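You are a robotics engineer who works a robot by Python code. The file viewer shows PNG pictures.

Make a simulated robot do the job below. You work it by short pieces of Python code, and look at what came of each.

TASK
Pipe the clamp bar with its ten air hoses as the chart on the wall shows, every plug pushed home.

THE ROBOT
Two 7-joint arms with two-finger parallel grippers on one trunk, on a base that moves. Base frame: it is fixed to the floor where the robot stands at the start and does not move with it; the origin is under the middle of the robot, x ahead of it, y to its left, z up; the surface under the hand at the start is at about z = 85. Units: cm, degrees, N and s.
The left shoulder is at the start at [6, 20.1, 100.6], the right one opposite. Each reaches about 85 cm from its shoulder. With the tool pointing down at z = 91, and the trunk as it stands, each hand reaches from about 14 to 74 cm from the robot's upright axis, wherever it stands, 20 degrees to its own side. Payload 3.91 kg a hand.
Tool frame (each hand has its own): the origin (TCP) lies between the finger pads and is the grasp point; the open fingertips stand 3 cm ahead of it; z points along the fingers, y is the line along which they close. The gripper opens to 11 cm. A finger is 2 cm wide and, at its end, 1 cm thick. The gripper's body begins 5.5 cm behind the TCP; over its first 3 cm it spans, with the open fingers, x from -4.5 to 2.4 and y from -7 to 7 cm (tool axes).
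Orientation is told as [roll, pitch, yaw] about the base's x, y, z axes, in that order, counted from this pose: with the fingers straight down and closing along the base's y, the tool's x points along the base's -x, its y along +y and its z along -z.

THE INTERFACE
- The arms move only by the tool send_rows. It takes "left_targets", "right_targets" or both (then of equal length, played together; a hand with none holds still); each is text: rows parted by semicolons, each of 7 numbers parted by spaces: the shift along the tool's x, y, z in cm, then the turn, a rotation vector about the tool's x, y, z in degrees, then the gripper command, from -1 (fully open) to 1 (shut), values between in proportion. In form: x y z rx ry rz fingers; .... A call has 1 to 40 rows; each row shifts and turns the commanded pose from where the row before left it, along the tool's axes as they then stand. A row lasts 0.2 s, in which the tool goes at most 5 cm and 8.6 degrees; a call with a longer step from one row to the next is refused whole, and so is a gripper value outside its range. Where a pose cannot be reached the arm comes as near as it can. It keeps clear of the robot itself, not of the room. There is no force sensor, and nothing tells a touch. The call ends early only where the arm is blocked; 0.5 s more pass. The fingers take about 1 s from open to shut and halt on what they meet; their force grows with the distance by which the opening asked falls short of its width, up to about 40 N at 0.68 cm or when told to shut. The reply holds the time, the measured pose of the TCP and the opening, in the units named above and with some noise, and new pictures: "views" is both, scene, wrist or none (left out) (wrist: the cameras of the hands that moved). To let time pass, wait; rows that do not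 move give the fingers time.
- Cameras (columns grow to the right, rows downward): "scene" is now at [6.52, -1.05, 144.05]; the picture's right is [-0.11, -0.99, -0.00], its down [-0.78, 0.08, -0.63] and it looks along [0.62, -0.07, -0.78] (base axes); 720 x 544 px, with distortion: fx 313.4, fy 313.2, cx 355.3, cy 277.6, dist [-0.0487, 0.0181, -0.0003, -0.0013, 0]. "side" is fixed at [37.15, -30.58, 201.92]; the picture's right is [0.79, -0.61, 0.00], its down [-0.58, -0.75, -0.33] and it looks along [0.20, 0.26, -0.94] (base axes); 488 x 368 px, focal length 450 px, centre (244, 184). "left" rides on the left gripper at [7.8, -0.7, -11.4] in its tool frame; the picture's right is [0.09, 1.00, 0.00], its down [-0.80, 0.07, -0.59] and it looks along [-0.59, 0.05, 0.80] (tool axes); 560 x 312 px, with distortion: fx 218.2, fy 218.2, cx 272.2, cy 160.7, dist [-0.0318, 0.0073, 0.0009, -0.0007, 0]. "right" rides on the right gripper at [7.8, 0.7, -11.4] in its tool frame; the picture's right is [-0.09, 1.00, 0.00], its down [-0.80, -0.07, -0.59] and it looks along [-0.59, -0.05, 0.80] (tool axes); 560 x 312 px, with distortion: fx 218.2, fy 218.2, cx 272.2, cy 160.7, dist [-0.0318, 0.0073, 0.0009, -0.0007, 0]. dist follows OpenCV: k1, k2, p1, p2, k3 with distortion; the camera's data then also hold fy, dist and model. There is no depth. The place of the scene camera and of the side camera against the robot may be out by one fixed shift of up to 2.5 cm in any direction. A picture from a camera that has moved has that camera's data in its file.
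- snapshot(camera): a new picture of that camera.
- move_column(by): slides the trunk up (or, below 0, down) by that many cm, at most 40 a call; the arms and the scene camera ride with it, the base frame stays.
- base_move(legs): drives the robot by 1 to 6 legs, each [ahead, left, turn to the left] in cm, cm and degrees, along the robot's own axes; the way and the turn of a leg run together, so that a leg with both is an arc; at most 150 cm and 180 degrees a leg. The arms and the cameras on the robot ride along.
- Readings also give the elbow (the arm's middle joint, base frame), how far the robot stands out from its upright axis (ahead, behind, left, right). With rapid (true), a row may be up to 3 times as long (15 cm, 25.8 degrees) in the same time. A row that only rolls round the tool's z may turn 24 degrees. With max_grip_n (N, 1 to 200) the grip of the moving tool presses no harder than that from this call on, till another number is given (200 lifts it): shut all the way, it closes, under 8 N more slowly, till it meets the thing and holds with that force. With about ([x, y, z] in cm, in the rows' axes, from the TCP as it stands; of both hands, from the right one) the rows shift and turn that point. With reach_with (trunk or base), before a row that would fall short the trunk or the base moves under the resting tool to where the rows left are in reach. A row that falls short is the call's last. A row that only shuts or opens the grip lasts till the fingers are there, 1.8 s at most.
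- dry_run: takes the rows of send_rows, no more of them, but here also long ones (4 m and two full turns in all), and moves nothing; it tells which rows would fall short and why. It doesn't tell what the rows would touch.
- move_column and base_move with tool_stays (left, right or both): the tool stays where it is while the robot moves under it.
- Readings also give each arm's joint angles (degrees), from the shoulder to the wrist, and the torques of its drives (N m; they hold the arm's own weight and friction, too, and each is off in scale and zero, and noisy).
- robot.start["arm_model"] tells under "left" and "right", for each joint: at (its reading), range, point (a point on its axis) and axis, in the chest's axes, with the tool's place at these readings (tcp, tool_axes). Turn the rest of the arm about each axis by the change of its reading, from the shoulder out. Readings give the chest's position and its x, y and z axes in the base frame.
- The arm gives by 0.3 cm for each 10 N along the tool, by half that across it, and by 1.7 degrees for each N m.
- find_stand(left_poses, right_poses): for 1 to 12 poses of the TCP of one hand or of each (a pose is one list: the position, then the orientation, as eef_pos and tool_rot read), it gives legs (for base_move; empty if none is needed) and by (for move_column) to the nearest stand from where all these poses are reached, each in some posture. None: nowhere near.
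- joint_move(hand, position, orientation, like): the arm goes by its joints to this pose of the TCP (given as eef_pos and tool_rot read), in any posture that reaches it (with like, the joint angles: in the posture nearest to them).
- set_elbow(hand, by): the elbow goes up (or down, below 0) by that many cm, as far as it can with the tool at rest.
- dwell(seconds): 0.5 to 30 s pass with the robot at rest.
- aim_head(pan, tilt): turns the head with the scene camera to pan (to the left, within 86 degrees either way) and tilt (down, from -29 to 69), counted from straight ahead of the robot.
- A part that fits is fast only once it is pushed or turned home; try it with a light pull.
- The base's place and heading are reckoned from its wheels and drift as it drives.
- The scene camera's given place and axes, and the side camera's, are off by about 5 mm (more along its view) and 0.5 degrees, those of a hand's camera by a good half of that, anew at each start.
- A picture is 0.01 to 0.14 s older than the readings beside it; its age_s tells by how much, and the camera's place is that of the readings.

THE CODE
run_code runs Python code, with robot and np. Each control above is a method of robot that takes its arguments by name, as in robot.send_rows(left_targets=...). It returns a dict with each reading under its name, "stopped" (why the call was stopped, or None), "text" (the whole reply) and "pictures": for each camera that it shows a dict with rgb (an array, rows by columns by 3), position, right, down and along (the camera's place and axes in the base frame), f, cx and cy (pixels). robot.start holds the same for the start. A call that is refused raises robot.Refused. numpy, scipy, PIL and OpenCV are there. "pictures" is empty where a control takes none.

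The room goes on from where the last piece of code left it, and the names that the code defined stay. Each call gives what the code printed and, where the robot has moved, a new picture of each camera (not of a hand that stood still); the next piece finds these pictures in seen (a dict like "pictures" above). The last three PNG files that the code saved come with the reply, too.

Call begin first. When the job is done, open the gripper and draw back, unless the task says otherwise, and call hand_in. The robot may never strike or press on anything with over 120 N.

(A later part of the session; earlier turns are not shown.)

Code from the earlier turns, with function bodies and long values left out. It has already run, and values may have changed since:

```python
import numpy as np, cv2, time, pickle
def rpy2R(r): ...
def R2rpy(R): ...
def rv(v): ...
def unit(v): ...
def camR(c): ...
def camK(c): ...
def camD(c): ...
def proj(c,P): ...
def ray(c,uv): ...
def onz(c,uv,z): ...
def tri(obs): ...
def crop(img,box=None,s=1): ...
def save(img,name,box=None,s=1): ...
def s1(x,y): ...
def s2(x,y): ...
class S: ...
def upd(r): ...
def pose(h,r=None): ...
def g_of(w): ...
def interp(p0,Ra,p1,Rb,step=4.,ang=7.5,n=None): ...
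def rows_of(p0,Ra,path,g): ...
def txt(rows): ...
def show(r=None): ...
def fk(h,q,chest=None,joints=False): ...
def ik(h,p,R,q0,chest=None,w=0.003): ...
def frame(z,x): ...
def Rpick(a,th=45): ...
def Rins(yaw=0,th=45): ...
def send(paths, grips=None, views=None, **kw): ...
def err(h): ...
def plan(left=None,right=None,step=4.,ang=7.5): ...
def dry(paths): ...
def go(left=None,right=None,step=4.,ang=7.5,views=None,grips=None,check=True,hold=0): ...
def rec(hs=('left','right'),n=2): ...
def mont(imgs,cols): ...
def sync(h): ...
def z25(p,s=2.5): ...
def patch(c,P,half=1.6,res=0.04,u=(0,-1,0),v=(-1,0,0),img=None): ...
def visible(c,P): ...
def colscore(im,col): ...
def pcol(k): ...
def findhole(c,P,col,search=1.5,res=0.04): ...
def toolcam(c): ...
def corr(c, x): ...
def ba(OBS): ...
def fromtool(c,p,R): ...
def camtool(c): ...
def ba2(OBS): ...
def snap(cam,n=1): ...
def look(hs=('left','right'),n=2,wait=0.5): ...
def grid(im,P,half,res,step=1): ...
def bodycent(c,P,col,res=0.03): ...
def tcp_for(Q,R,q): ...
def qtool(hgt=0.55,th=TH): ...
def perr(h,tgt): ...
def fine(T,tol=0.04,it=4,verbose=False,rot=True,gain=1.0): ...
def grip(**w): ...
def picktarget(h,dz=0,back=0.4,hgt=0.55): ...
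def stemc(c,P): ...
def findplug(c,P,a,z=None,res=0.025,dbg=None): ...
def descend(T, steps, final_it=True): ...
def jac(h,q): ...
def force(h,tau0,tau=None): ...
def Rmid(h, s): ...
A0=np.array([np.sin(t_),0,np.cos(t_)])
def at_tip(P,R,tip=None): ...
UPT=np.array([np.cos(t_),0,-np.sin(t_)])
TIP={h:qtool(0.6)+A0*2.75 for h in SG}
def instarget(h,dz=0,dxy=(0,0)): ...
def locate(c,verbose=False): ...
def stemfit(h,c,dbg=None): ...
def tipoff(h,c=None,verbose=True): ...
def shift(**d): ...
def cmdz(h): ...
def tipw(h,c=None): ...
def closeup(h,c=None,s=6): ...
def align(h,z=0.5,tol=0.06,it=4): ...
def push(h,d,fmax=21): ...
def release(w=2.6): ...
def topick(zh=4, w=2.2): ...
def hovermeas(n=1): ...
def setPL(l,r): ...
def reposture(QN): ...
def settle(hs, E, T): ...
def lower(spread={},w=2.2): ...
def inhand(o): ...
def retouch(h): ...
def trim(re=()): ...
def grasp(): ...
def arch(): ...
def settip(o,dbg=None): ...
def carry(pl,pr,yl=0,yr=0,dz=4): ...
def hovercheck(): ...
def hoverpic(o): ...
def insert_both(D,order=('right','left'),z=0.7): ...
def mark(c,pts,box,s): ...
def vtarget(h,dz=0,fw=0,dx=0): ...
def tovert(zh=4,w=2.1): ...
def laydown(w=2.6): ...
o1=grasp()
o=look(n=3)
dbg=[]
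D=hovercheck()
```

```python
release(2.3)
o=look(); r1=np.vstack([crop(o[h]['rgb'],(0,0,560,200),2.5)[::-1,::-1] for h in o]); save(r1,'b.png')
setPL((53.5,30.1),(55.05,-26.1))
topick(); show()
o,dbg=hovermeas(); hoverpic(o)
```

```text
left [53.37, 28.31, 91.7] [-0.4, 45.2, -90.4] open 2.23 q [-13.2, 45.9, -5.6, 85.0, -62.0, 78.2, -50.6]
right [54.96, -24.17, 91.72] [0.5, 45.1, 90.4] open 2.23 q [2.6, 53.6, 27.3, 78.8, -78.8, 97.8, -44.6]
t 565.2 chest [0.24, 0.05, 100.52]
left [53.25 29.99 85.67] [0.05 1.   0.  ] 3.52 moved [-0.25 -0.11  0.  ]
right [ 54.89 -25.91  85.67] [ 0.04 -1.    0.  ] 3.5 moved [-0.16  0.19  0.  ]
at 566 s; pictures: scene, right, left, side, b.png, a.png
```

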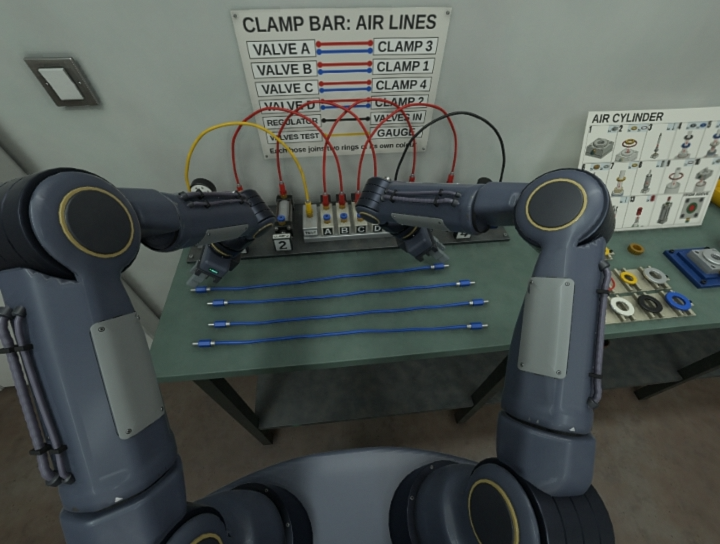

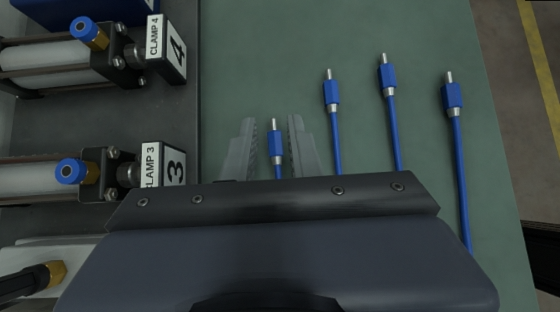

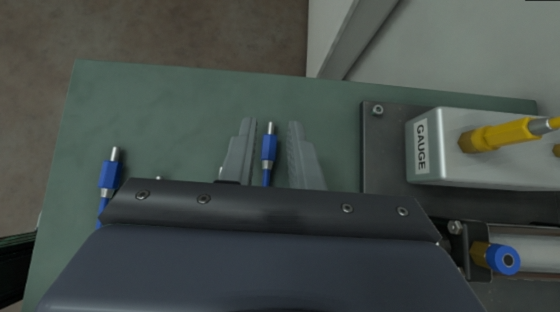

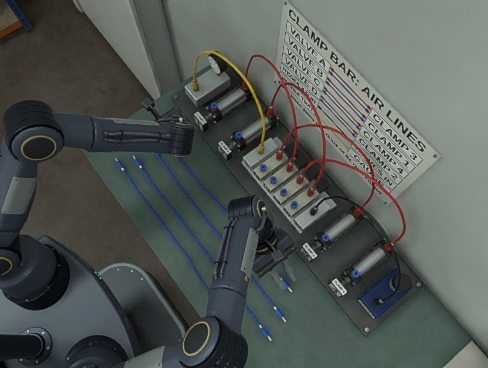

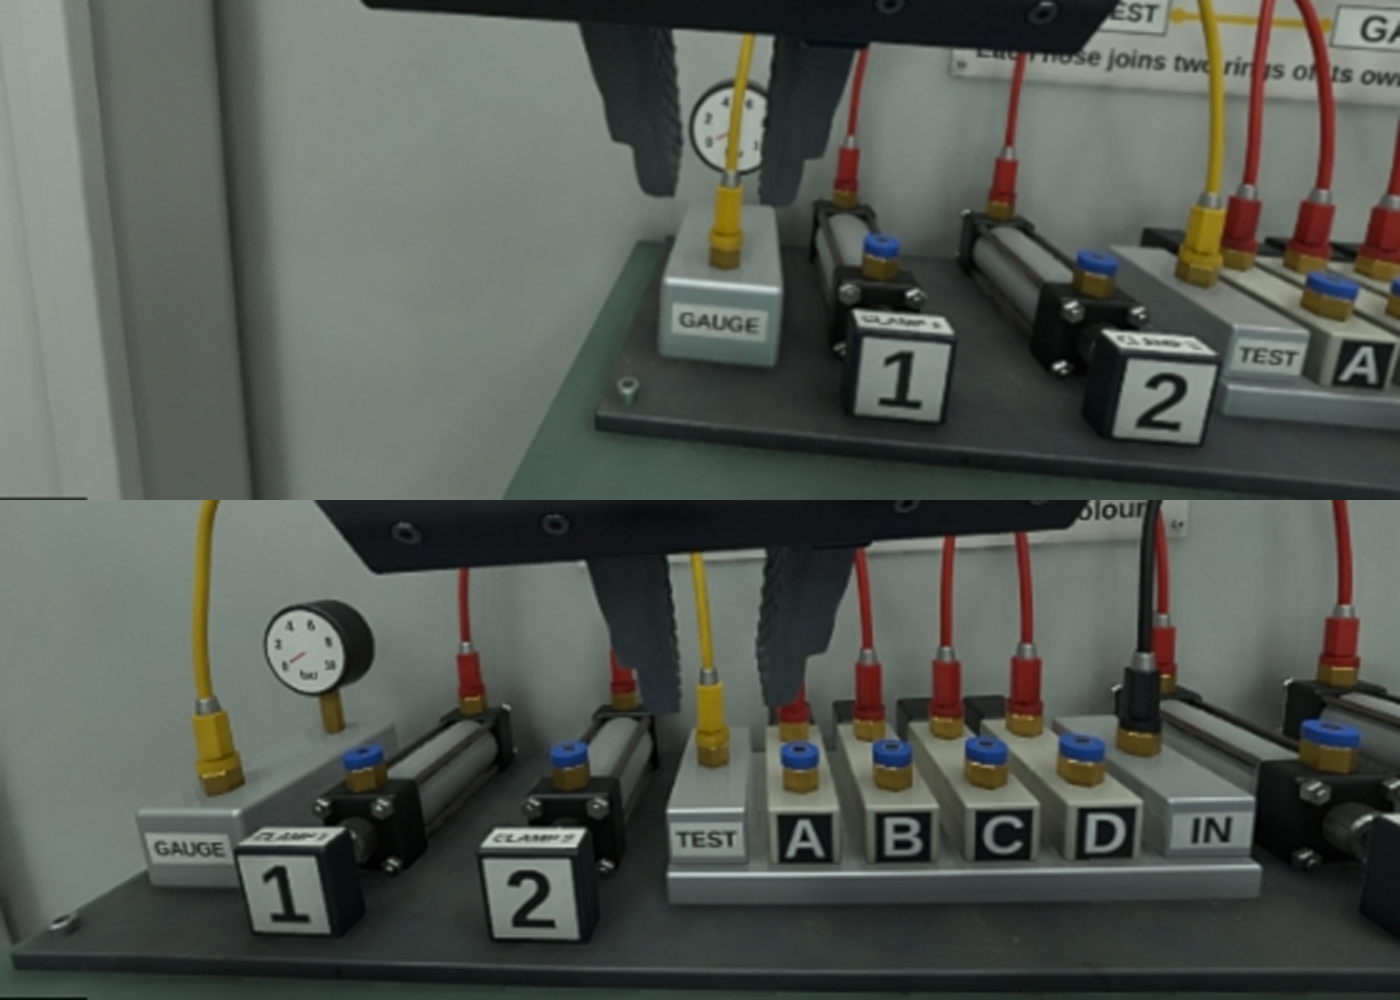

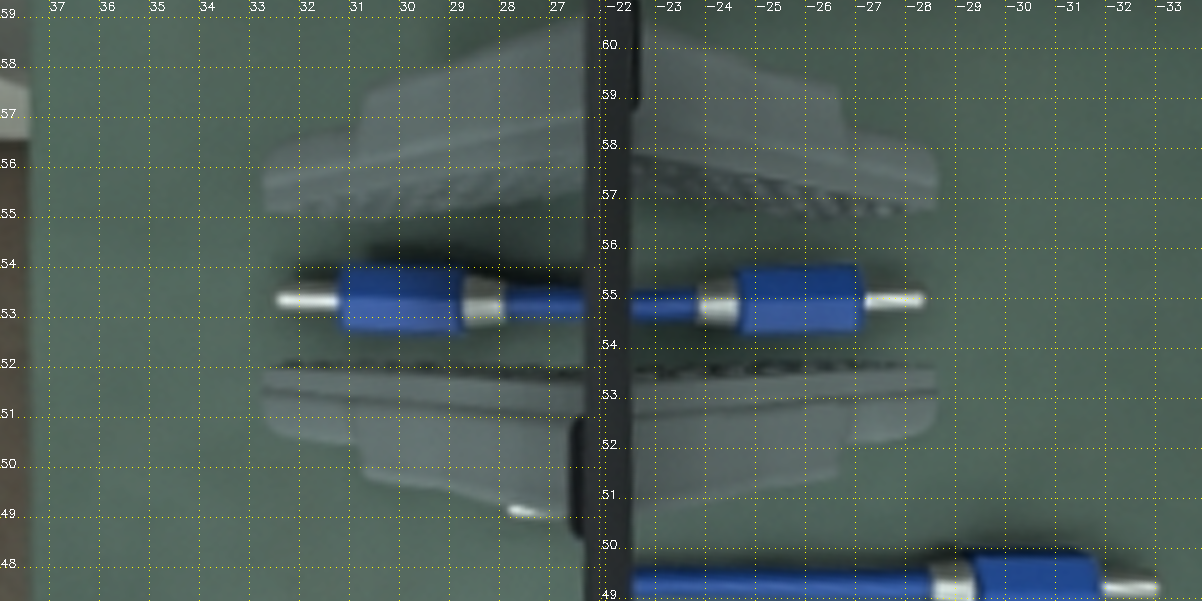

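```python
print(lower()); trim(); o1=grasp(); arch(); o=look(n=3); show()
dbg=[]; settip(o,dbg)
save(inhand(o1),'c.png'); save(np.hstack(dbg),'b.png',s=3)
carry('Ab','3b',dz=3); D=hovercheck(); show()
```

```text
touch left -0.05 2.5
  touch right -0.29 3.0
{'left': np.float64(0.013348644854669967), 'right': np.float64(-0.2147235699530661)}
  trim left axial 0.11 lateral 0.12 up -0.07
  trim right axial 0.02 lateral -0.26 up 0.06
  openings 1.34 1.32
left [52.0, 16.85, 105.91] [0.4, -44.7, -0.7] open 1.34 q [-24.0, 10.3, -7.5, 110.0, -56.2, 30.2, 51.0]
right [52.1, -12.86, 105.6] [-0.3, -44.7, 0.6] open 1.32 q [-4.1, 14.6, 22.6, 109.1, -68.4, 39.4, 64.7]
t 587.8 chest [0.08, -0.01, 100.61]
  stem left -0.06 0.19 0.56
  stem right -0.03 0.22 0.56
  locate ['2b', 'Ab', 'Bb', 'Cb', 'Db'] [-0.03 -0.1   0.05  0.05  0.01 -0.13] rms px 0.04
left Ab tip-port [0.1 0.1 1.4] by reading [0.13 0.2  1.35]
  locate ['Cb', 'Db', '3b', '4b'] [ 0.1   0.07 -0.08 -0.02 -0.04 -0.04] rms px 0.05
right 3b tip-port [0.01 0.02 1.61] by reading [-0.09 -0.05  1.68]
left [66.25, 0.45, 97.82] [-0.3, -45.0, 0.4] open 1.34 q [-28.5, 48.4, -3.4, 76.9, -63.0, 34.1, 66.8]
right [66.61, -23.56, 98.2] [-0.1, -45.0, -0.1] open 1.32 q [9.8, 34.8, 16.8, 85.9, -65.4, 26.2, 44.0]
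t 596.9 chest [0.3, -0.05, 100.53]
at 597 s; pictures: scene, right, left, side, c.png, b.png, a.png
```

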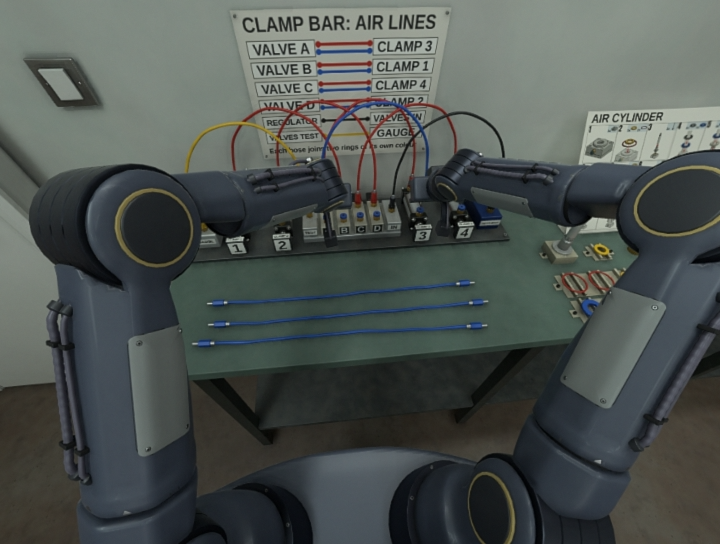

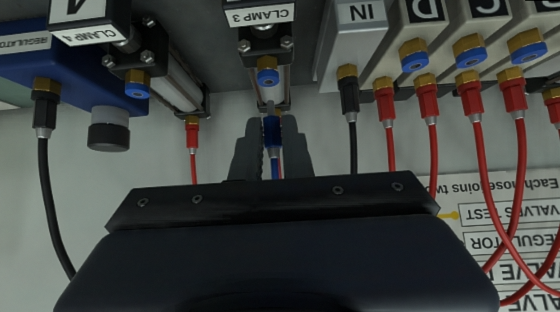

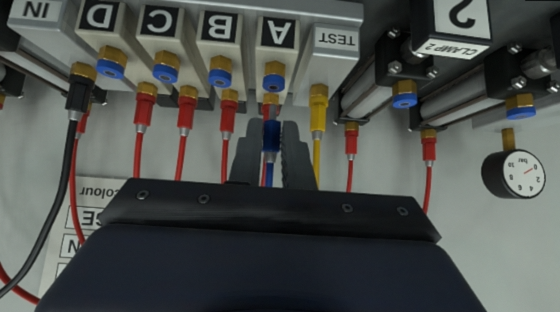

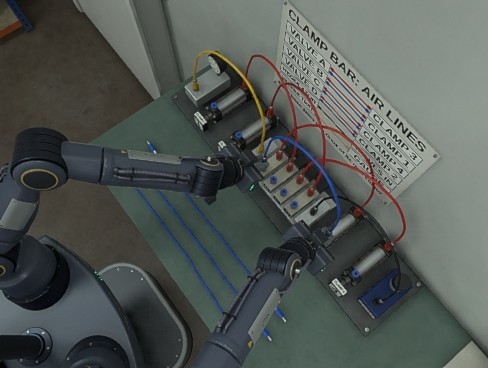

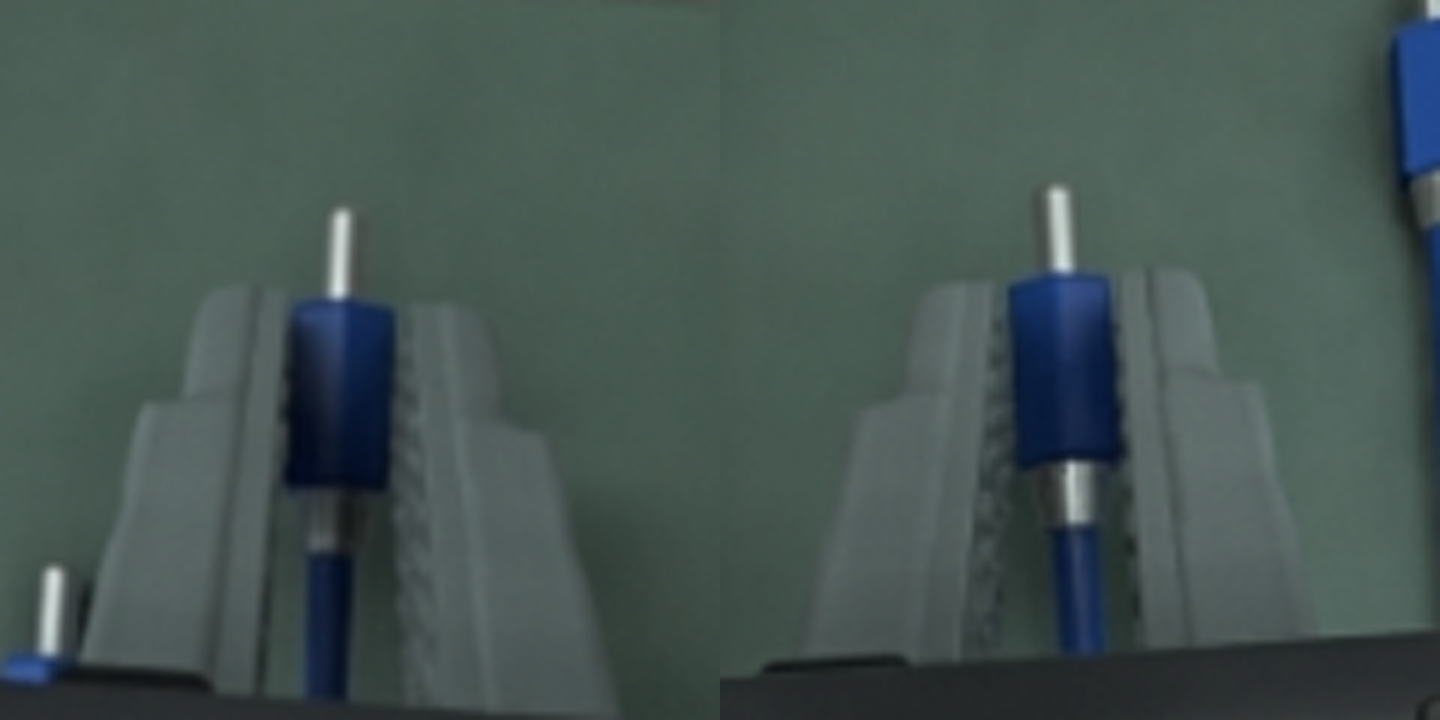

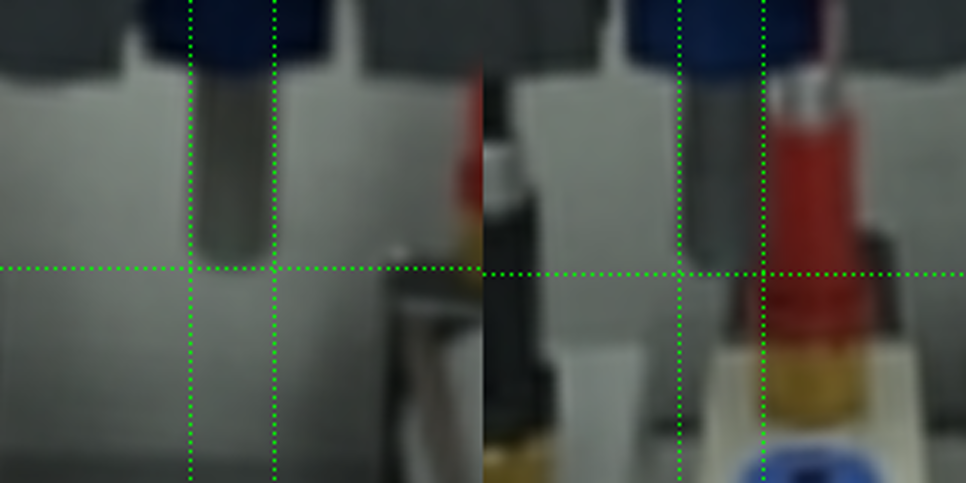

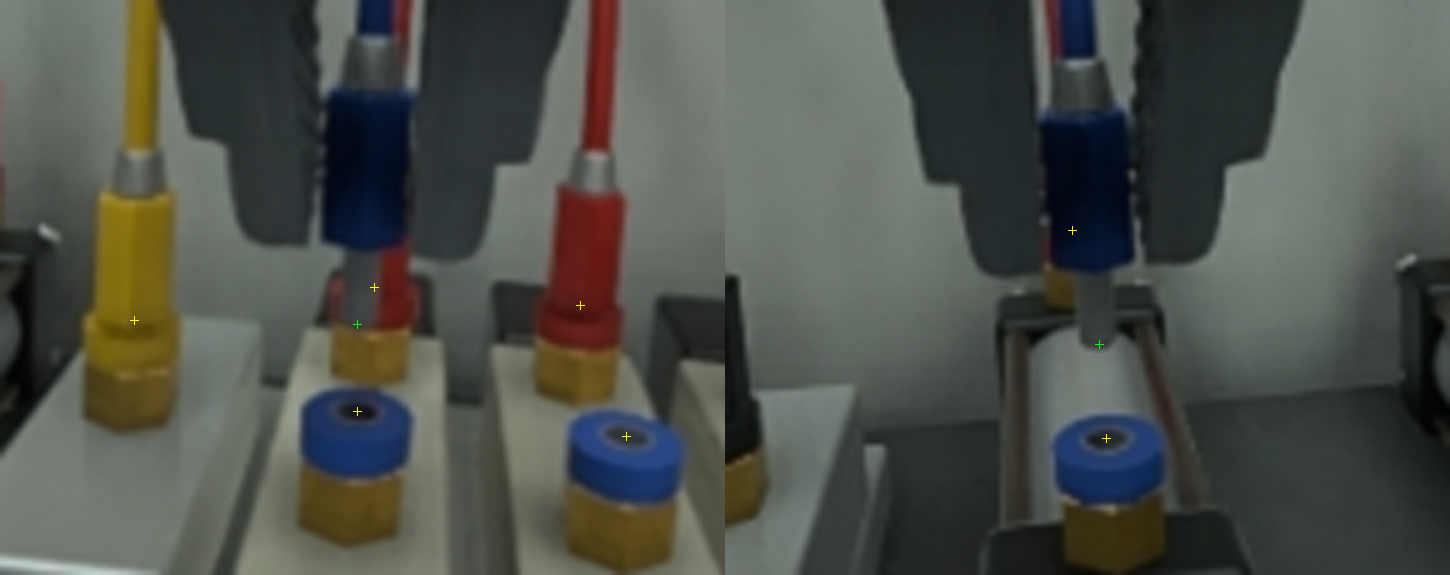

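```python
TIP['left']=TIP['left']-0.09*UPT; TIP['right']=TIP['right']+[0,0.02,0]
D=hovercheck(); insert_both(D)
```

```text
locate ['2b', 'Ab', 'Bb', 'Cb', 'Db'] [-0.02 -0.1   0.05  0.05  0.   -0.12] rms px 0.03
left Ab tip-port [0.2  0.1  1.41] by reading [0.22 0.2  1.36]
  locate ['Cb', 'Db', '3b', '4b'] [ 0.1   0.07 -0.07 -0.02 -0.05 -0.02] rms px 0.05
right 3b tip-port [0.01 0.04 1.61] by reading [-0.09 -0.03  1.68]
  align right [0.04 0.01 0.7 ] ['Bb', 'Cb', 'Db', '3b', '4b']
  z  [-0.09 -0.3  -0.45 -0.46 -0.79 -0.89 -0.83 -0.99 -1.4  -1.42 -1.42 -1.43]
  Fz [-0.  0.  4.  4.  6.  8. 11. 13. 10. 14. 19. 23.]
  Fx [ 0.  1. -2.  3.  1.  1.  1.  1.  1.  2. -3.  1.]
  Fy [-0. -0.  0.  0.  0. -0. -0.  0.  1. -0. -2. -1.]
  pushed z -1.43; pull -8.2 N z -1.45 ok=True
  align left [0.01 0.1  0.61] ['2b', 'Ab', 'Bb', 'Cb', 'Db']
  align left [ 0.03 -0.04  0.72] ['2b', 'Ab', 'Bb', 'Cb', 'Db']
  z  [ 0.05 -0.3  -0.4  -0.55 -0.77 -0.75 -0.88 -1.14 -1.39 -1.4  -1.4 ]
  Fz [-0.  1.  3.  3.  4.  8. 12. 10. 12. 16. 22.]
  Fx [ 1. -1.  0. -1.  0. -1. -2. -2. -2. -3. -3.]
  Fy [-0.  1.  2.  1.  1.  1.  1.  0.  2.  1.  2.]
  pushed z -1.40; pull -8.7 N z -1.29 ok=True
{'right': np.True_, 'left': np.True_}
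at 622 s; pictures: scene, right, left, side, a.png
```

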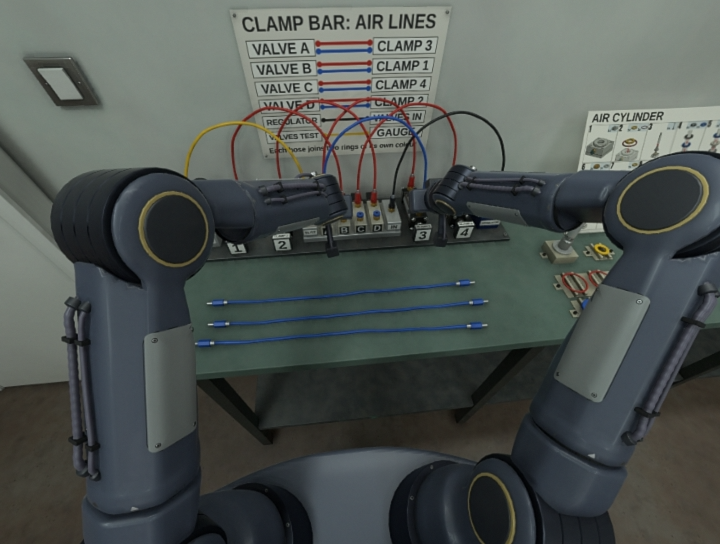

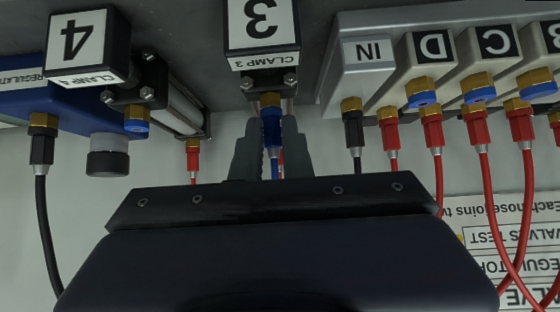

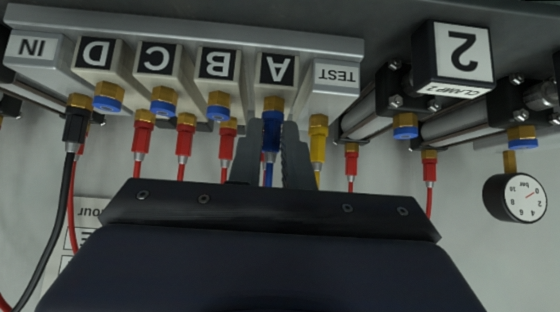

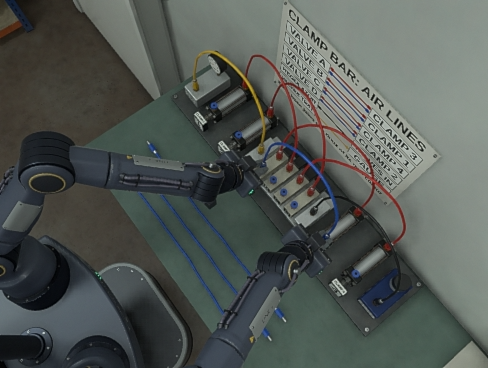

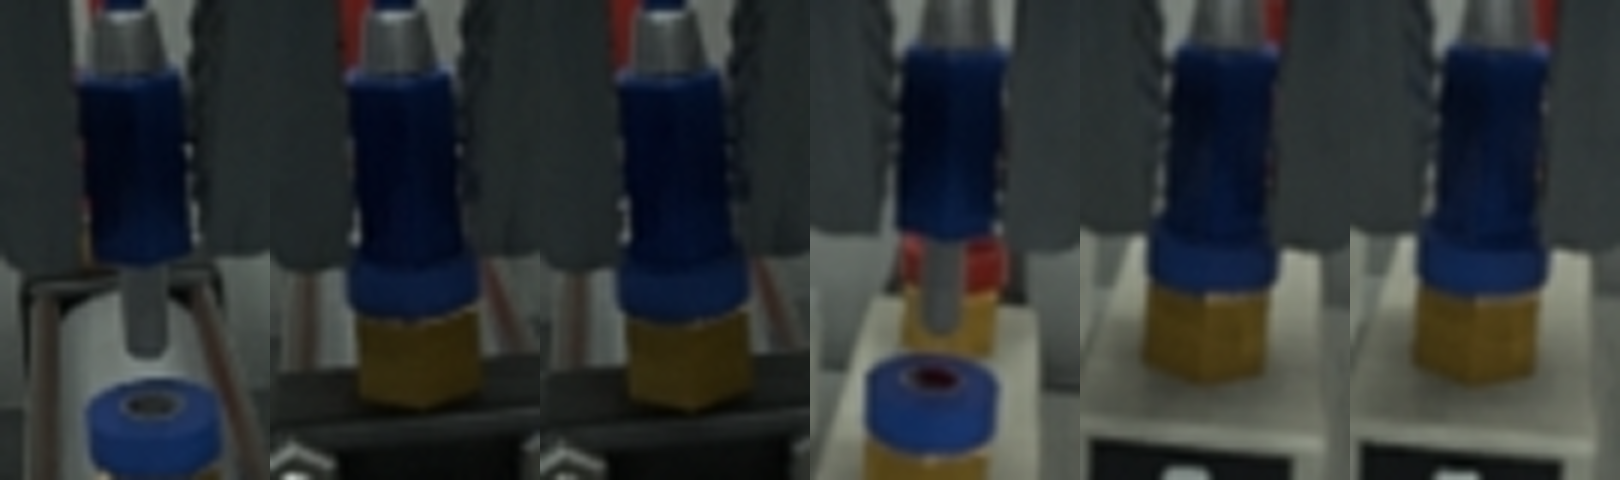

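```python
exec(open('lib10.py').read().replace('if F>2.2','if F>3.2'))
release(2.3)
o=look(); r1=np.vstack([crop(o[h]['rgb'],(0,0,560,200),2.5)[::-1,::-1] for h in o]); save(r1,'b.png')
setPL((49.15,25.5),(49.3,-30.7))
topick(w=2.4); show()
o,dbg=hovermeas(); hoverpic(o)
```

```text
left [49.11, 23.57, 91.66] [-0.6, 45.1, -90.7] open 2.34 q [-16.9, 43.8, -1.3, 93.2, -61.1, 81.5, -42.2]
right [49.28, -28.91, 91.64] [0.5, 45.6, 90.5] open 2.34 q [5.4, 42.6, 21.5, 95.3, -75.7, 89.6, -40.9]
t 631.5 chest [0.29, -0.0, 100.48]
left [49.13 25.3  85.67] [0.04 1.   0.  ] 3.51 moved [-0.02 -0.2   0.  ]
right [ 49.27 -30.49  85.67] [ 0.01 -1.    0.  ] 3.5 moved [-0.03  0.21  0.  ]
at 632 s; pictures: scene, right, left, side, b.png, a.png
```

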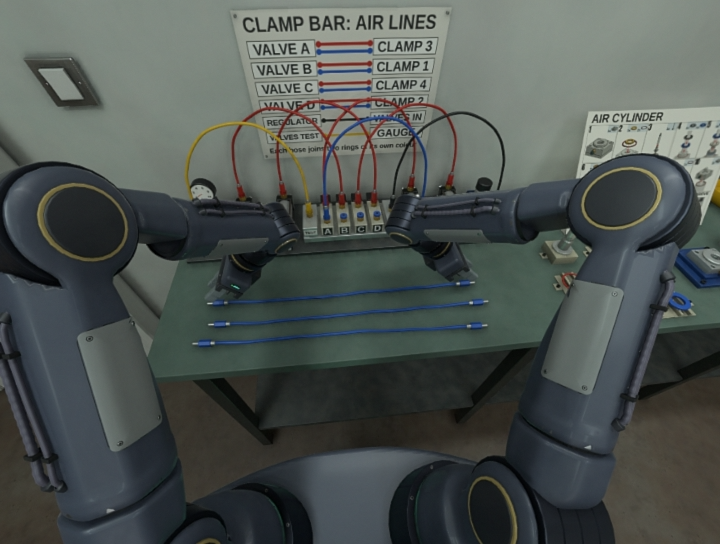

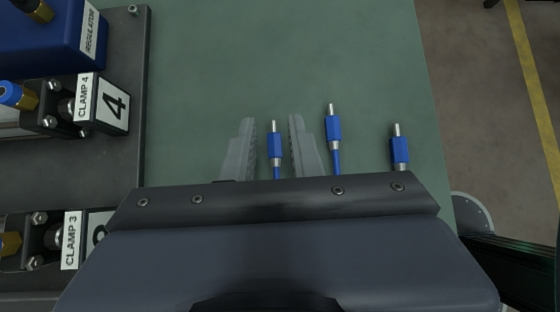

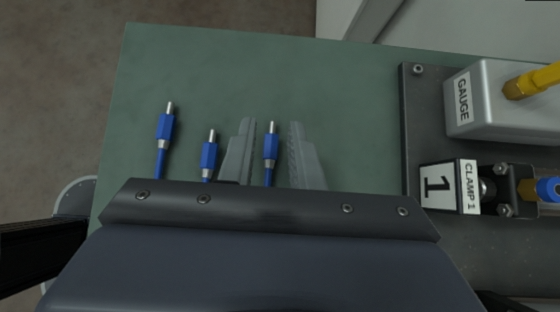

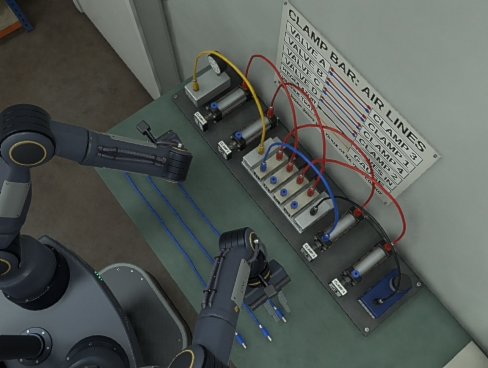

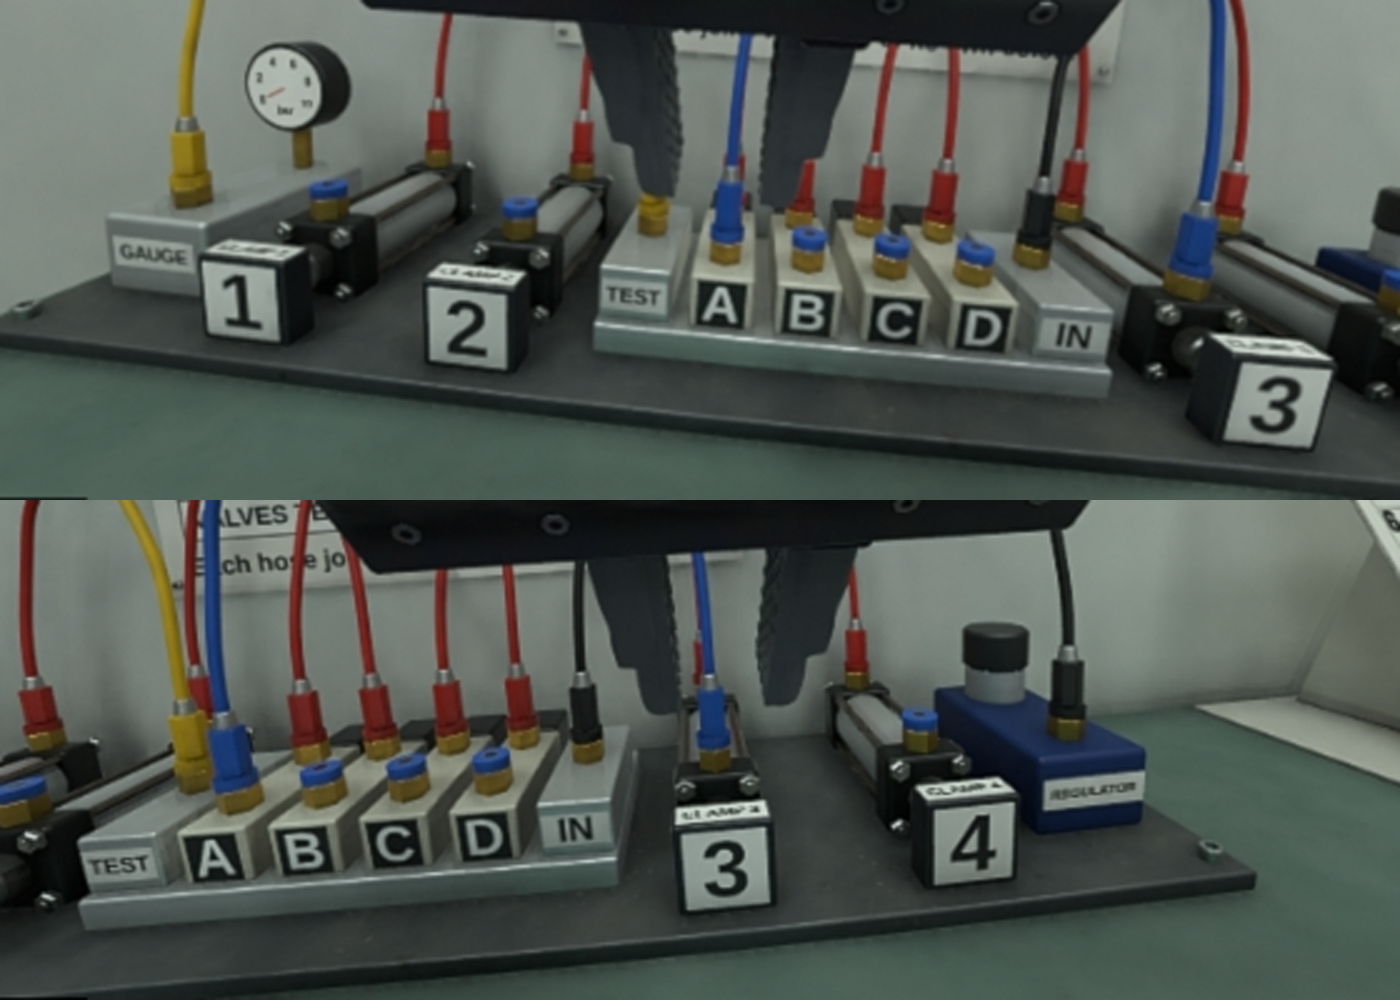

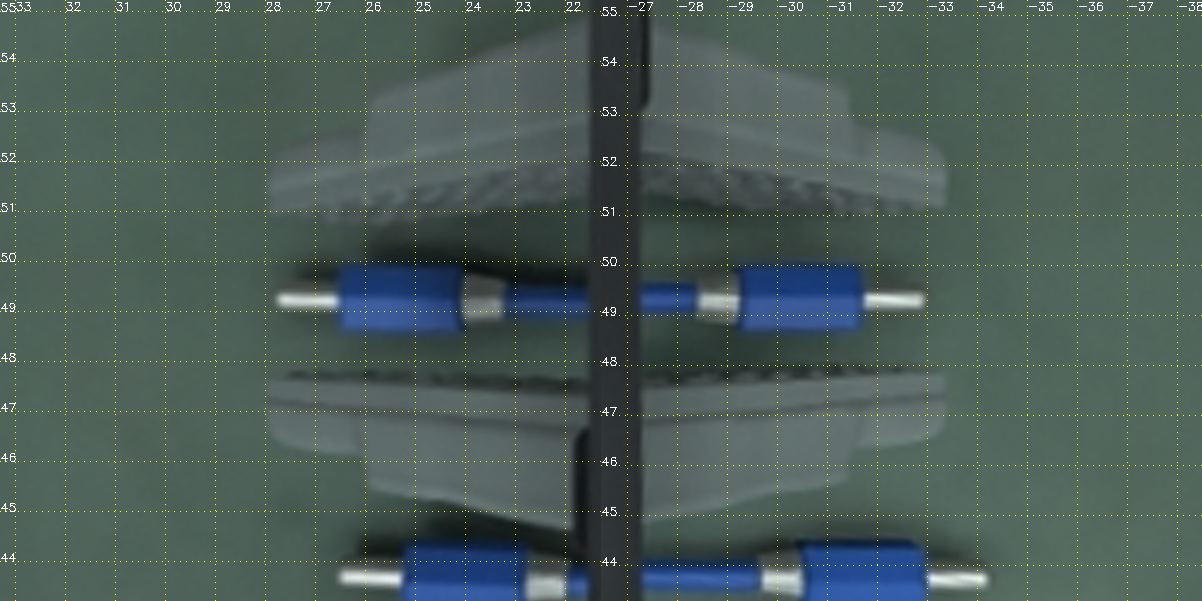

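```python
print(lower()); trim(); o1=grasp(); arch(); o=look(n=3); show()
dbg=[]; settip(o,dbg)
save(inhand(o1),'c.png'); save(np.hstack(dbg),'b.png',s=3)
carry('2b','Db',dz=3); D=hovercheck(); show()
```

```text
touch left -0.29 6.4
  touch right -0.29 5.4
{'left': np.float64(-0.1298576221471469), 'right': np.float64(-0.15433494861651728)}
  trim left axial 0.24 lateral 0.00 up -0.12
  trim right axial 0.12 lateral 0.11 up -0.00
  openings 1.35 1.35
left [52.17, 12.37, 105.45] [0.6, -44.9, -0.8] open 1.35 q [-28.1, 14.0, -5.0, 109.0, -61.2, 33.6, 60.6]
right [52.13, -17.25, 105.59] [-0.5, -44.6, 0.6] open 1.35 q [3.5, 11.1, 22.9, 110.0, -64.0, 34.8, 55.9]
t 652.5 chest [0.12, -0.01, 100.67]
  stem left -0.01 0.25 0.56
  stem right -0.04 0.33 0.57
  locate ['1b', '2b', 'Bb'] [ 0.01  0.13 -0.04  0.06  0.    0.07] rms px 0.02
left 2b tip-port [0.09 0.06 1.48] by reading [ 0.08 -0.07  1.52]
  locate ['Bb', 'Cb', 'Db'] [-0.04  0.18 -0.11  0.01  0.04  0.06] rms px 0.04
right Db tip-port [0.14 0.16 1.52] by reading [ 0.18 -0.02  1.63]
left [66.8, 11.34, 98.06] [0.3, -44.9, -0.4] open 1.35 q [-18.1, 40.2, -4.8, 84.1, -60.4, 25.6, 56.0]
right [66.3, -12.3, 98.25] [0.0, -45.0, 0.1] open 1.35 q [0.0, 40.6, 22.0, 85.6, -79.9, 36.6, 64.1]
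t 659.4 chest [0.25, 0.0, 100.56]
at 659 s; pictures: scene, right, left, side, c.png, b.png, a.png
```

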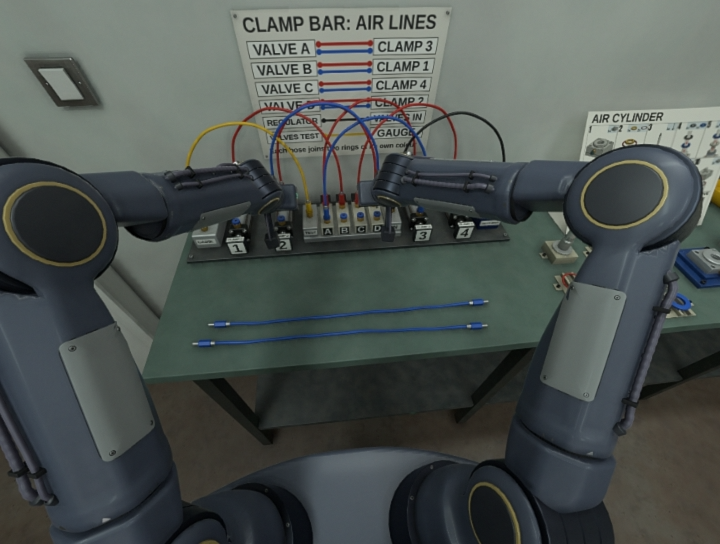

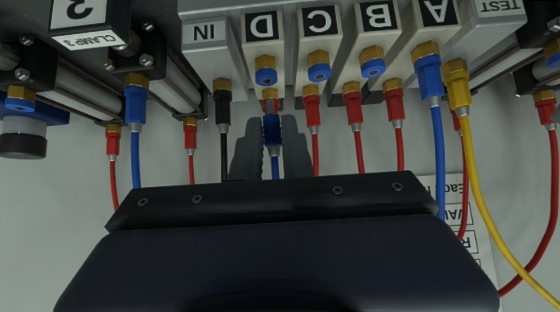

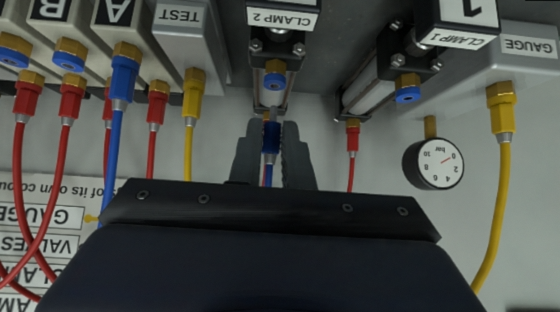

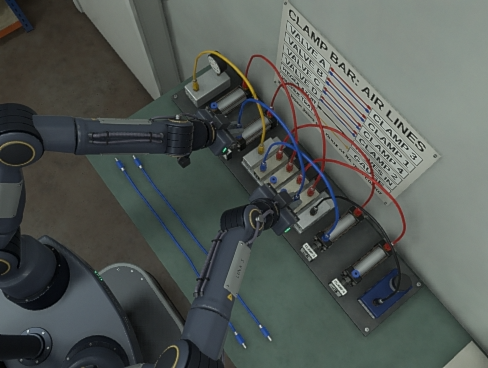

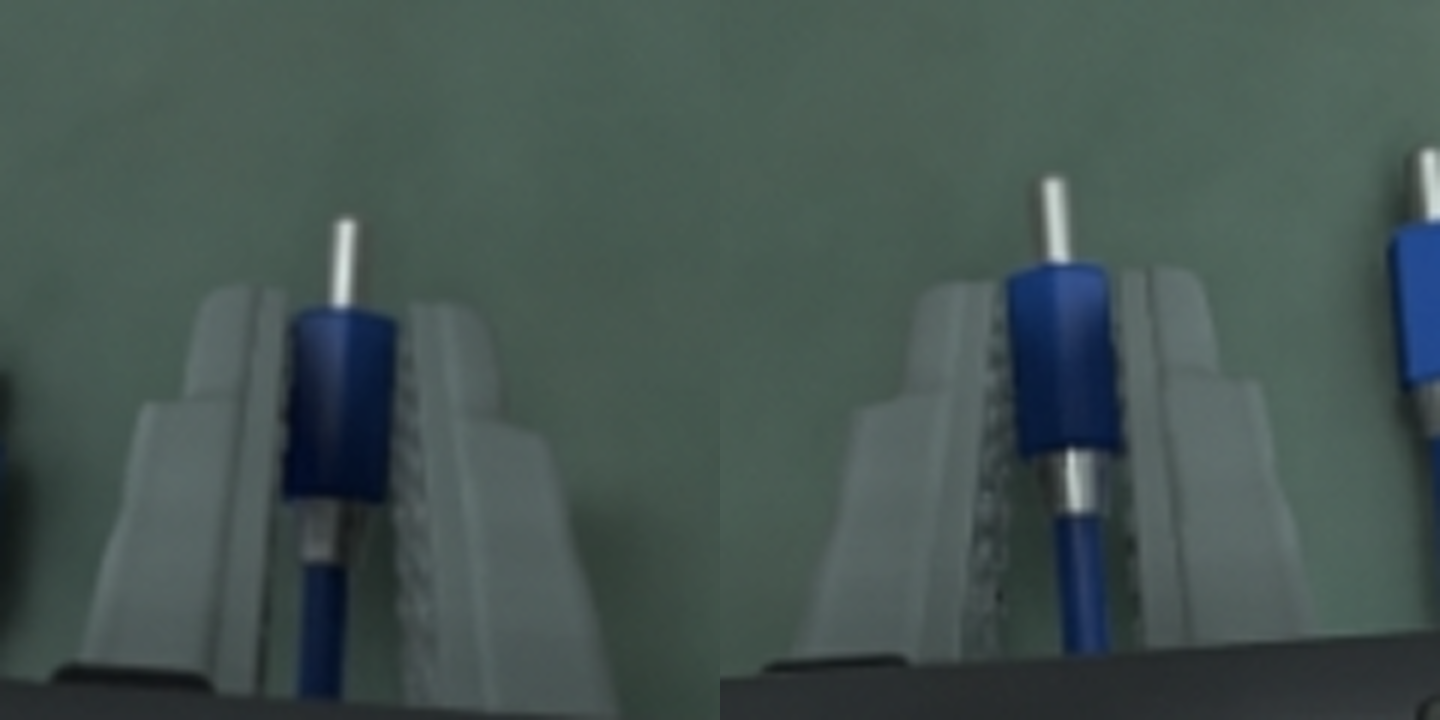

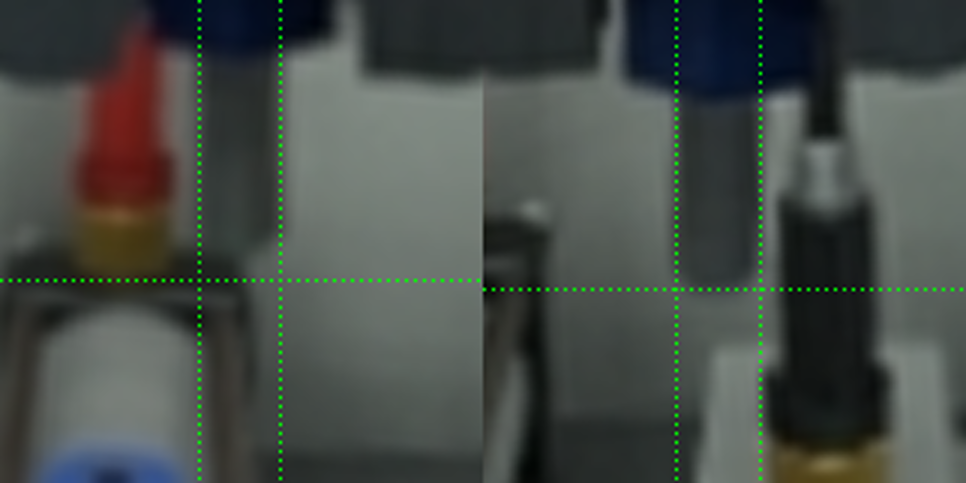

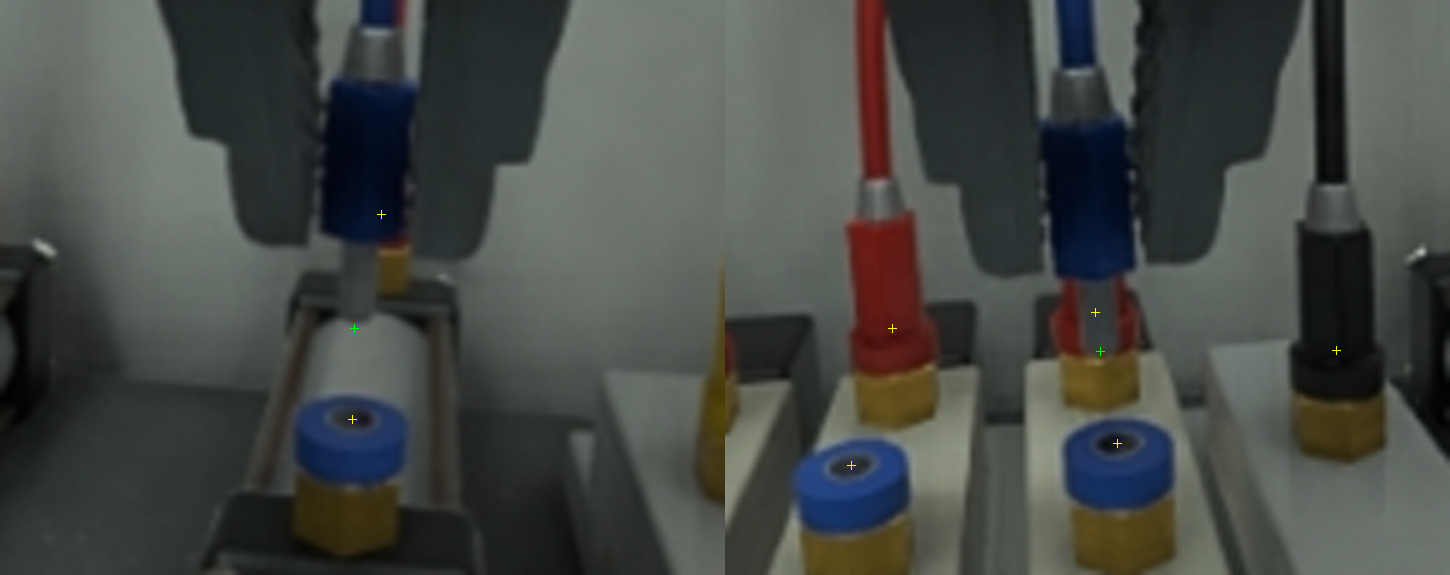

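```python
TIP['left']=TIP['left']-0.19*A0
D=hovercheck(); insert_both(D)
```

```text
locate ['1b', '2b', 'Bb'] [ 0.02  0.12 -0.05  0.06  0.    0.05] rms px 0.03
left 2b tip-port [0.1  0.06 1.67] by reading [ 0.08 -0.07  1.72]
  locate ['Bb', 'Cb', 'Db'] [-0.03  0.19 -0.12  0.    0.04  0.05] rms px 0.04
right Db tip-port [0.15 0.16 1.52] by reading [ 0.18 -0.03  1.64]
  align right [-0.11  0.04  0.75] ['Bb', 'Cb', 'Db']
  align right [ 0.01 -0.07  0.64] ['Bb', 'Cb', 'Db']
  align right [0.02 0.02 0.65] ['Bb', 'Cb', 'Db']
  z  [ 0.06 -0.02 -0.32 -0.63 -0.73 -0.72 -0.94 -0.99 -1.29 -1.29 -1.3  -1.29]
  Fz [-0.  3.  2.  3.  5.  8. 10. 13. 11. 16. 19. 21.]
  Fx [ 0. -1. -2. -4. -3. -5. -2. -5. -5. -7. -5. -3.]
  Fy [ 0. -0. -0. -1. -1. -1.  0. -1. -1. -2. -2. -2.]
  pushed z -1.29; pull -10.8 N z -1.39 ok=True
  align left [-0.06 -0.07  0.72] ['1b', '2b', 'Bb']
  z  [-0.2  -0.32 -0.48 -0.52 -0.72 -0.83 -0.94 -1.32 -1.49 -1.5  -1.49]
  Fz [-0.  0.  4.  4.  5.  9. 12. 10. 13. 18. 23.]
  Fx [-0.  2.  0.  2.  0. -1. -4. -2. -1. -3. -4.]
  Fy [ 0.  0.  1. -1.  0.  0.  1. -0.  1.  2.  3.]
  pushed z -1.49; pull -9.5 N z -1.38 ok=True
{'right': np.True_, 'left': np.True_}
at 683 s; pictures: scene, right, left, side, a.png
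```

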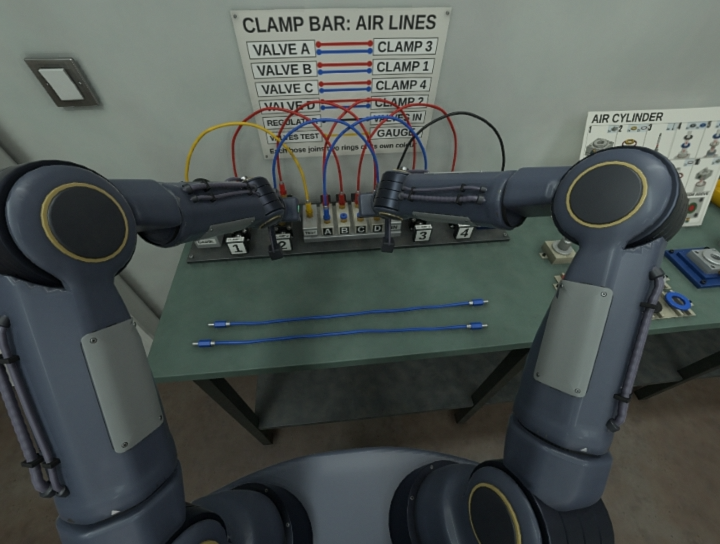

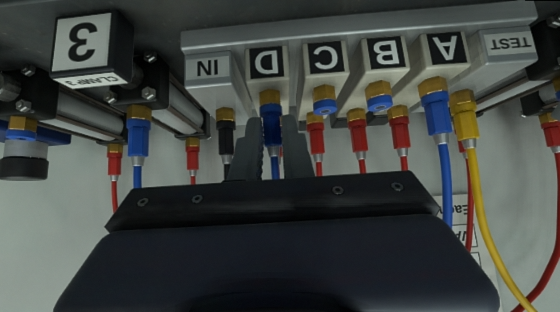

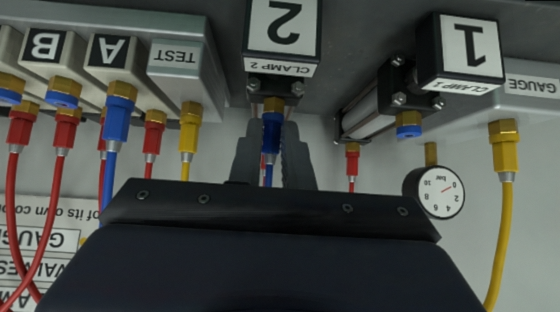

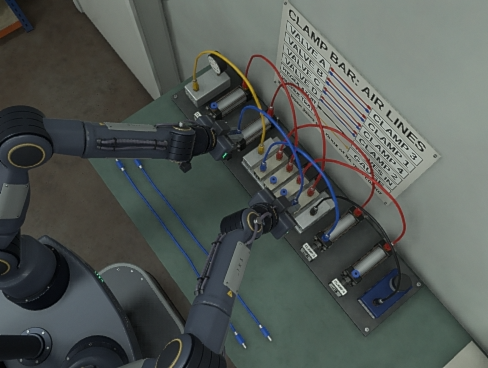

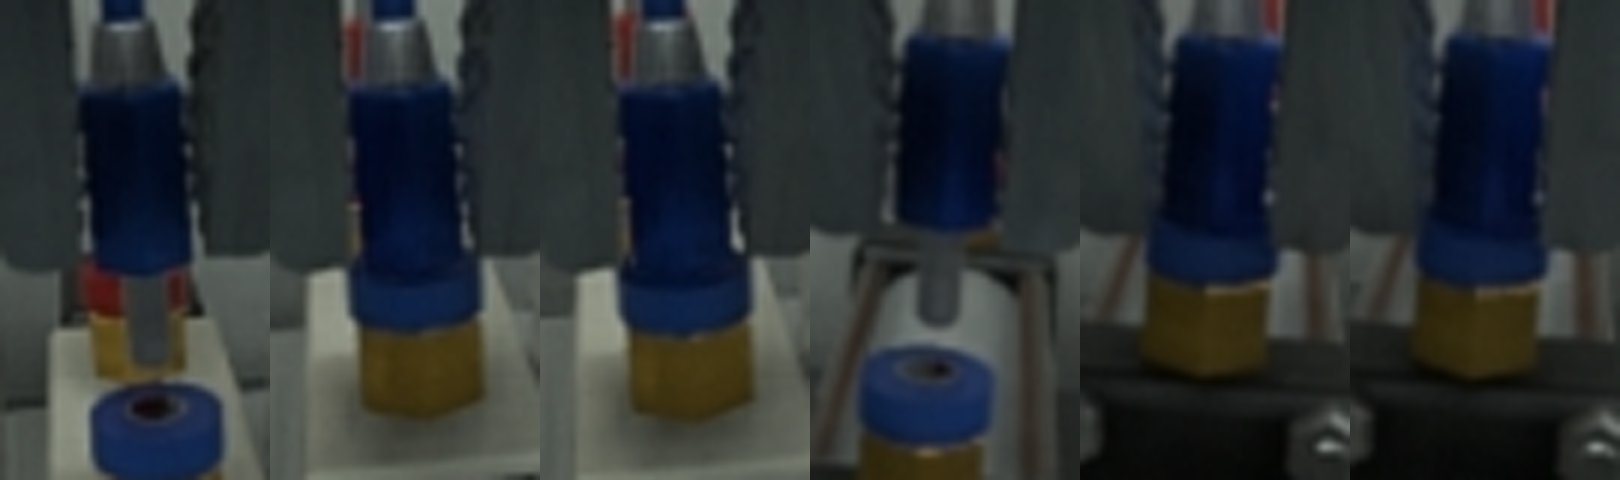

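```python
release(2.3)
o=look(); r1=np.vstack([crop(o[h]['rgb'],(0,0,560,200),2.5)[::-1,::-1] for h in o]); save(r1,'b.png')
setPL((43.65,24.2),(43.8,-31.8))
topick(w=2.4); show()
o,dbg=hovermeas(); hoverpic(o)
```

```text
left [43.71, 22.37, 91.61] [-0.9, 45.3, -90.9] open 2.35 q [-20.2, 39.4, -0.6, 104.3, -59.6, 80.8, -35.0]
right [43.74, -30.02, 91.81] [0.8, 45.4, 90.8] open 2.35 q [10.0, 36.4, 25.5, 108.0, -75.8, 88.5, -35.3]
t 694.3 chest [0.17, 0.06, 100.57]
left [43.63 24.17 85.67] [0.06 1.   0.  ] 3.54 moved [-0.02 -0.03  0.  ]
right [ 43.79 -31.81  85.67] [ 0.01 -1.    0.  ] 3.56 moved [-0.01 -0.01  0.  ]
at 695 s; pictures: scene, right, left, side, b.png, a.png
```

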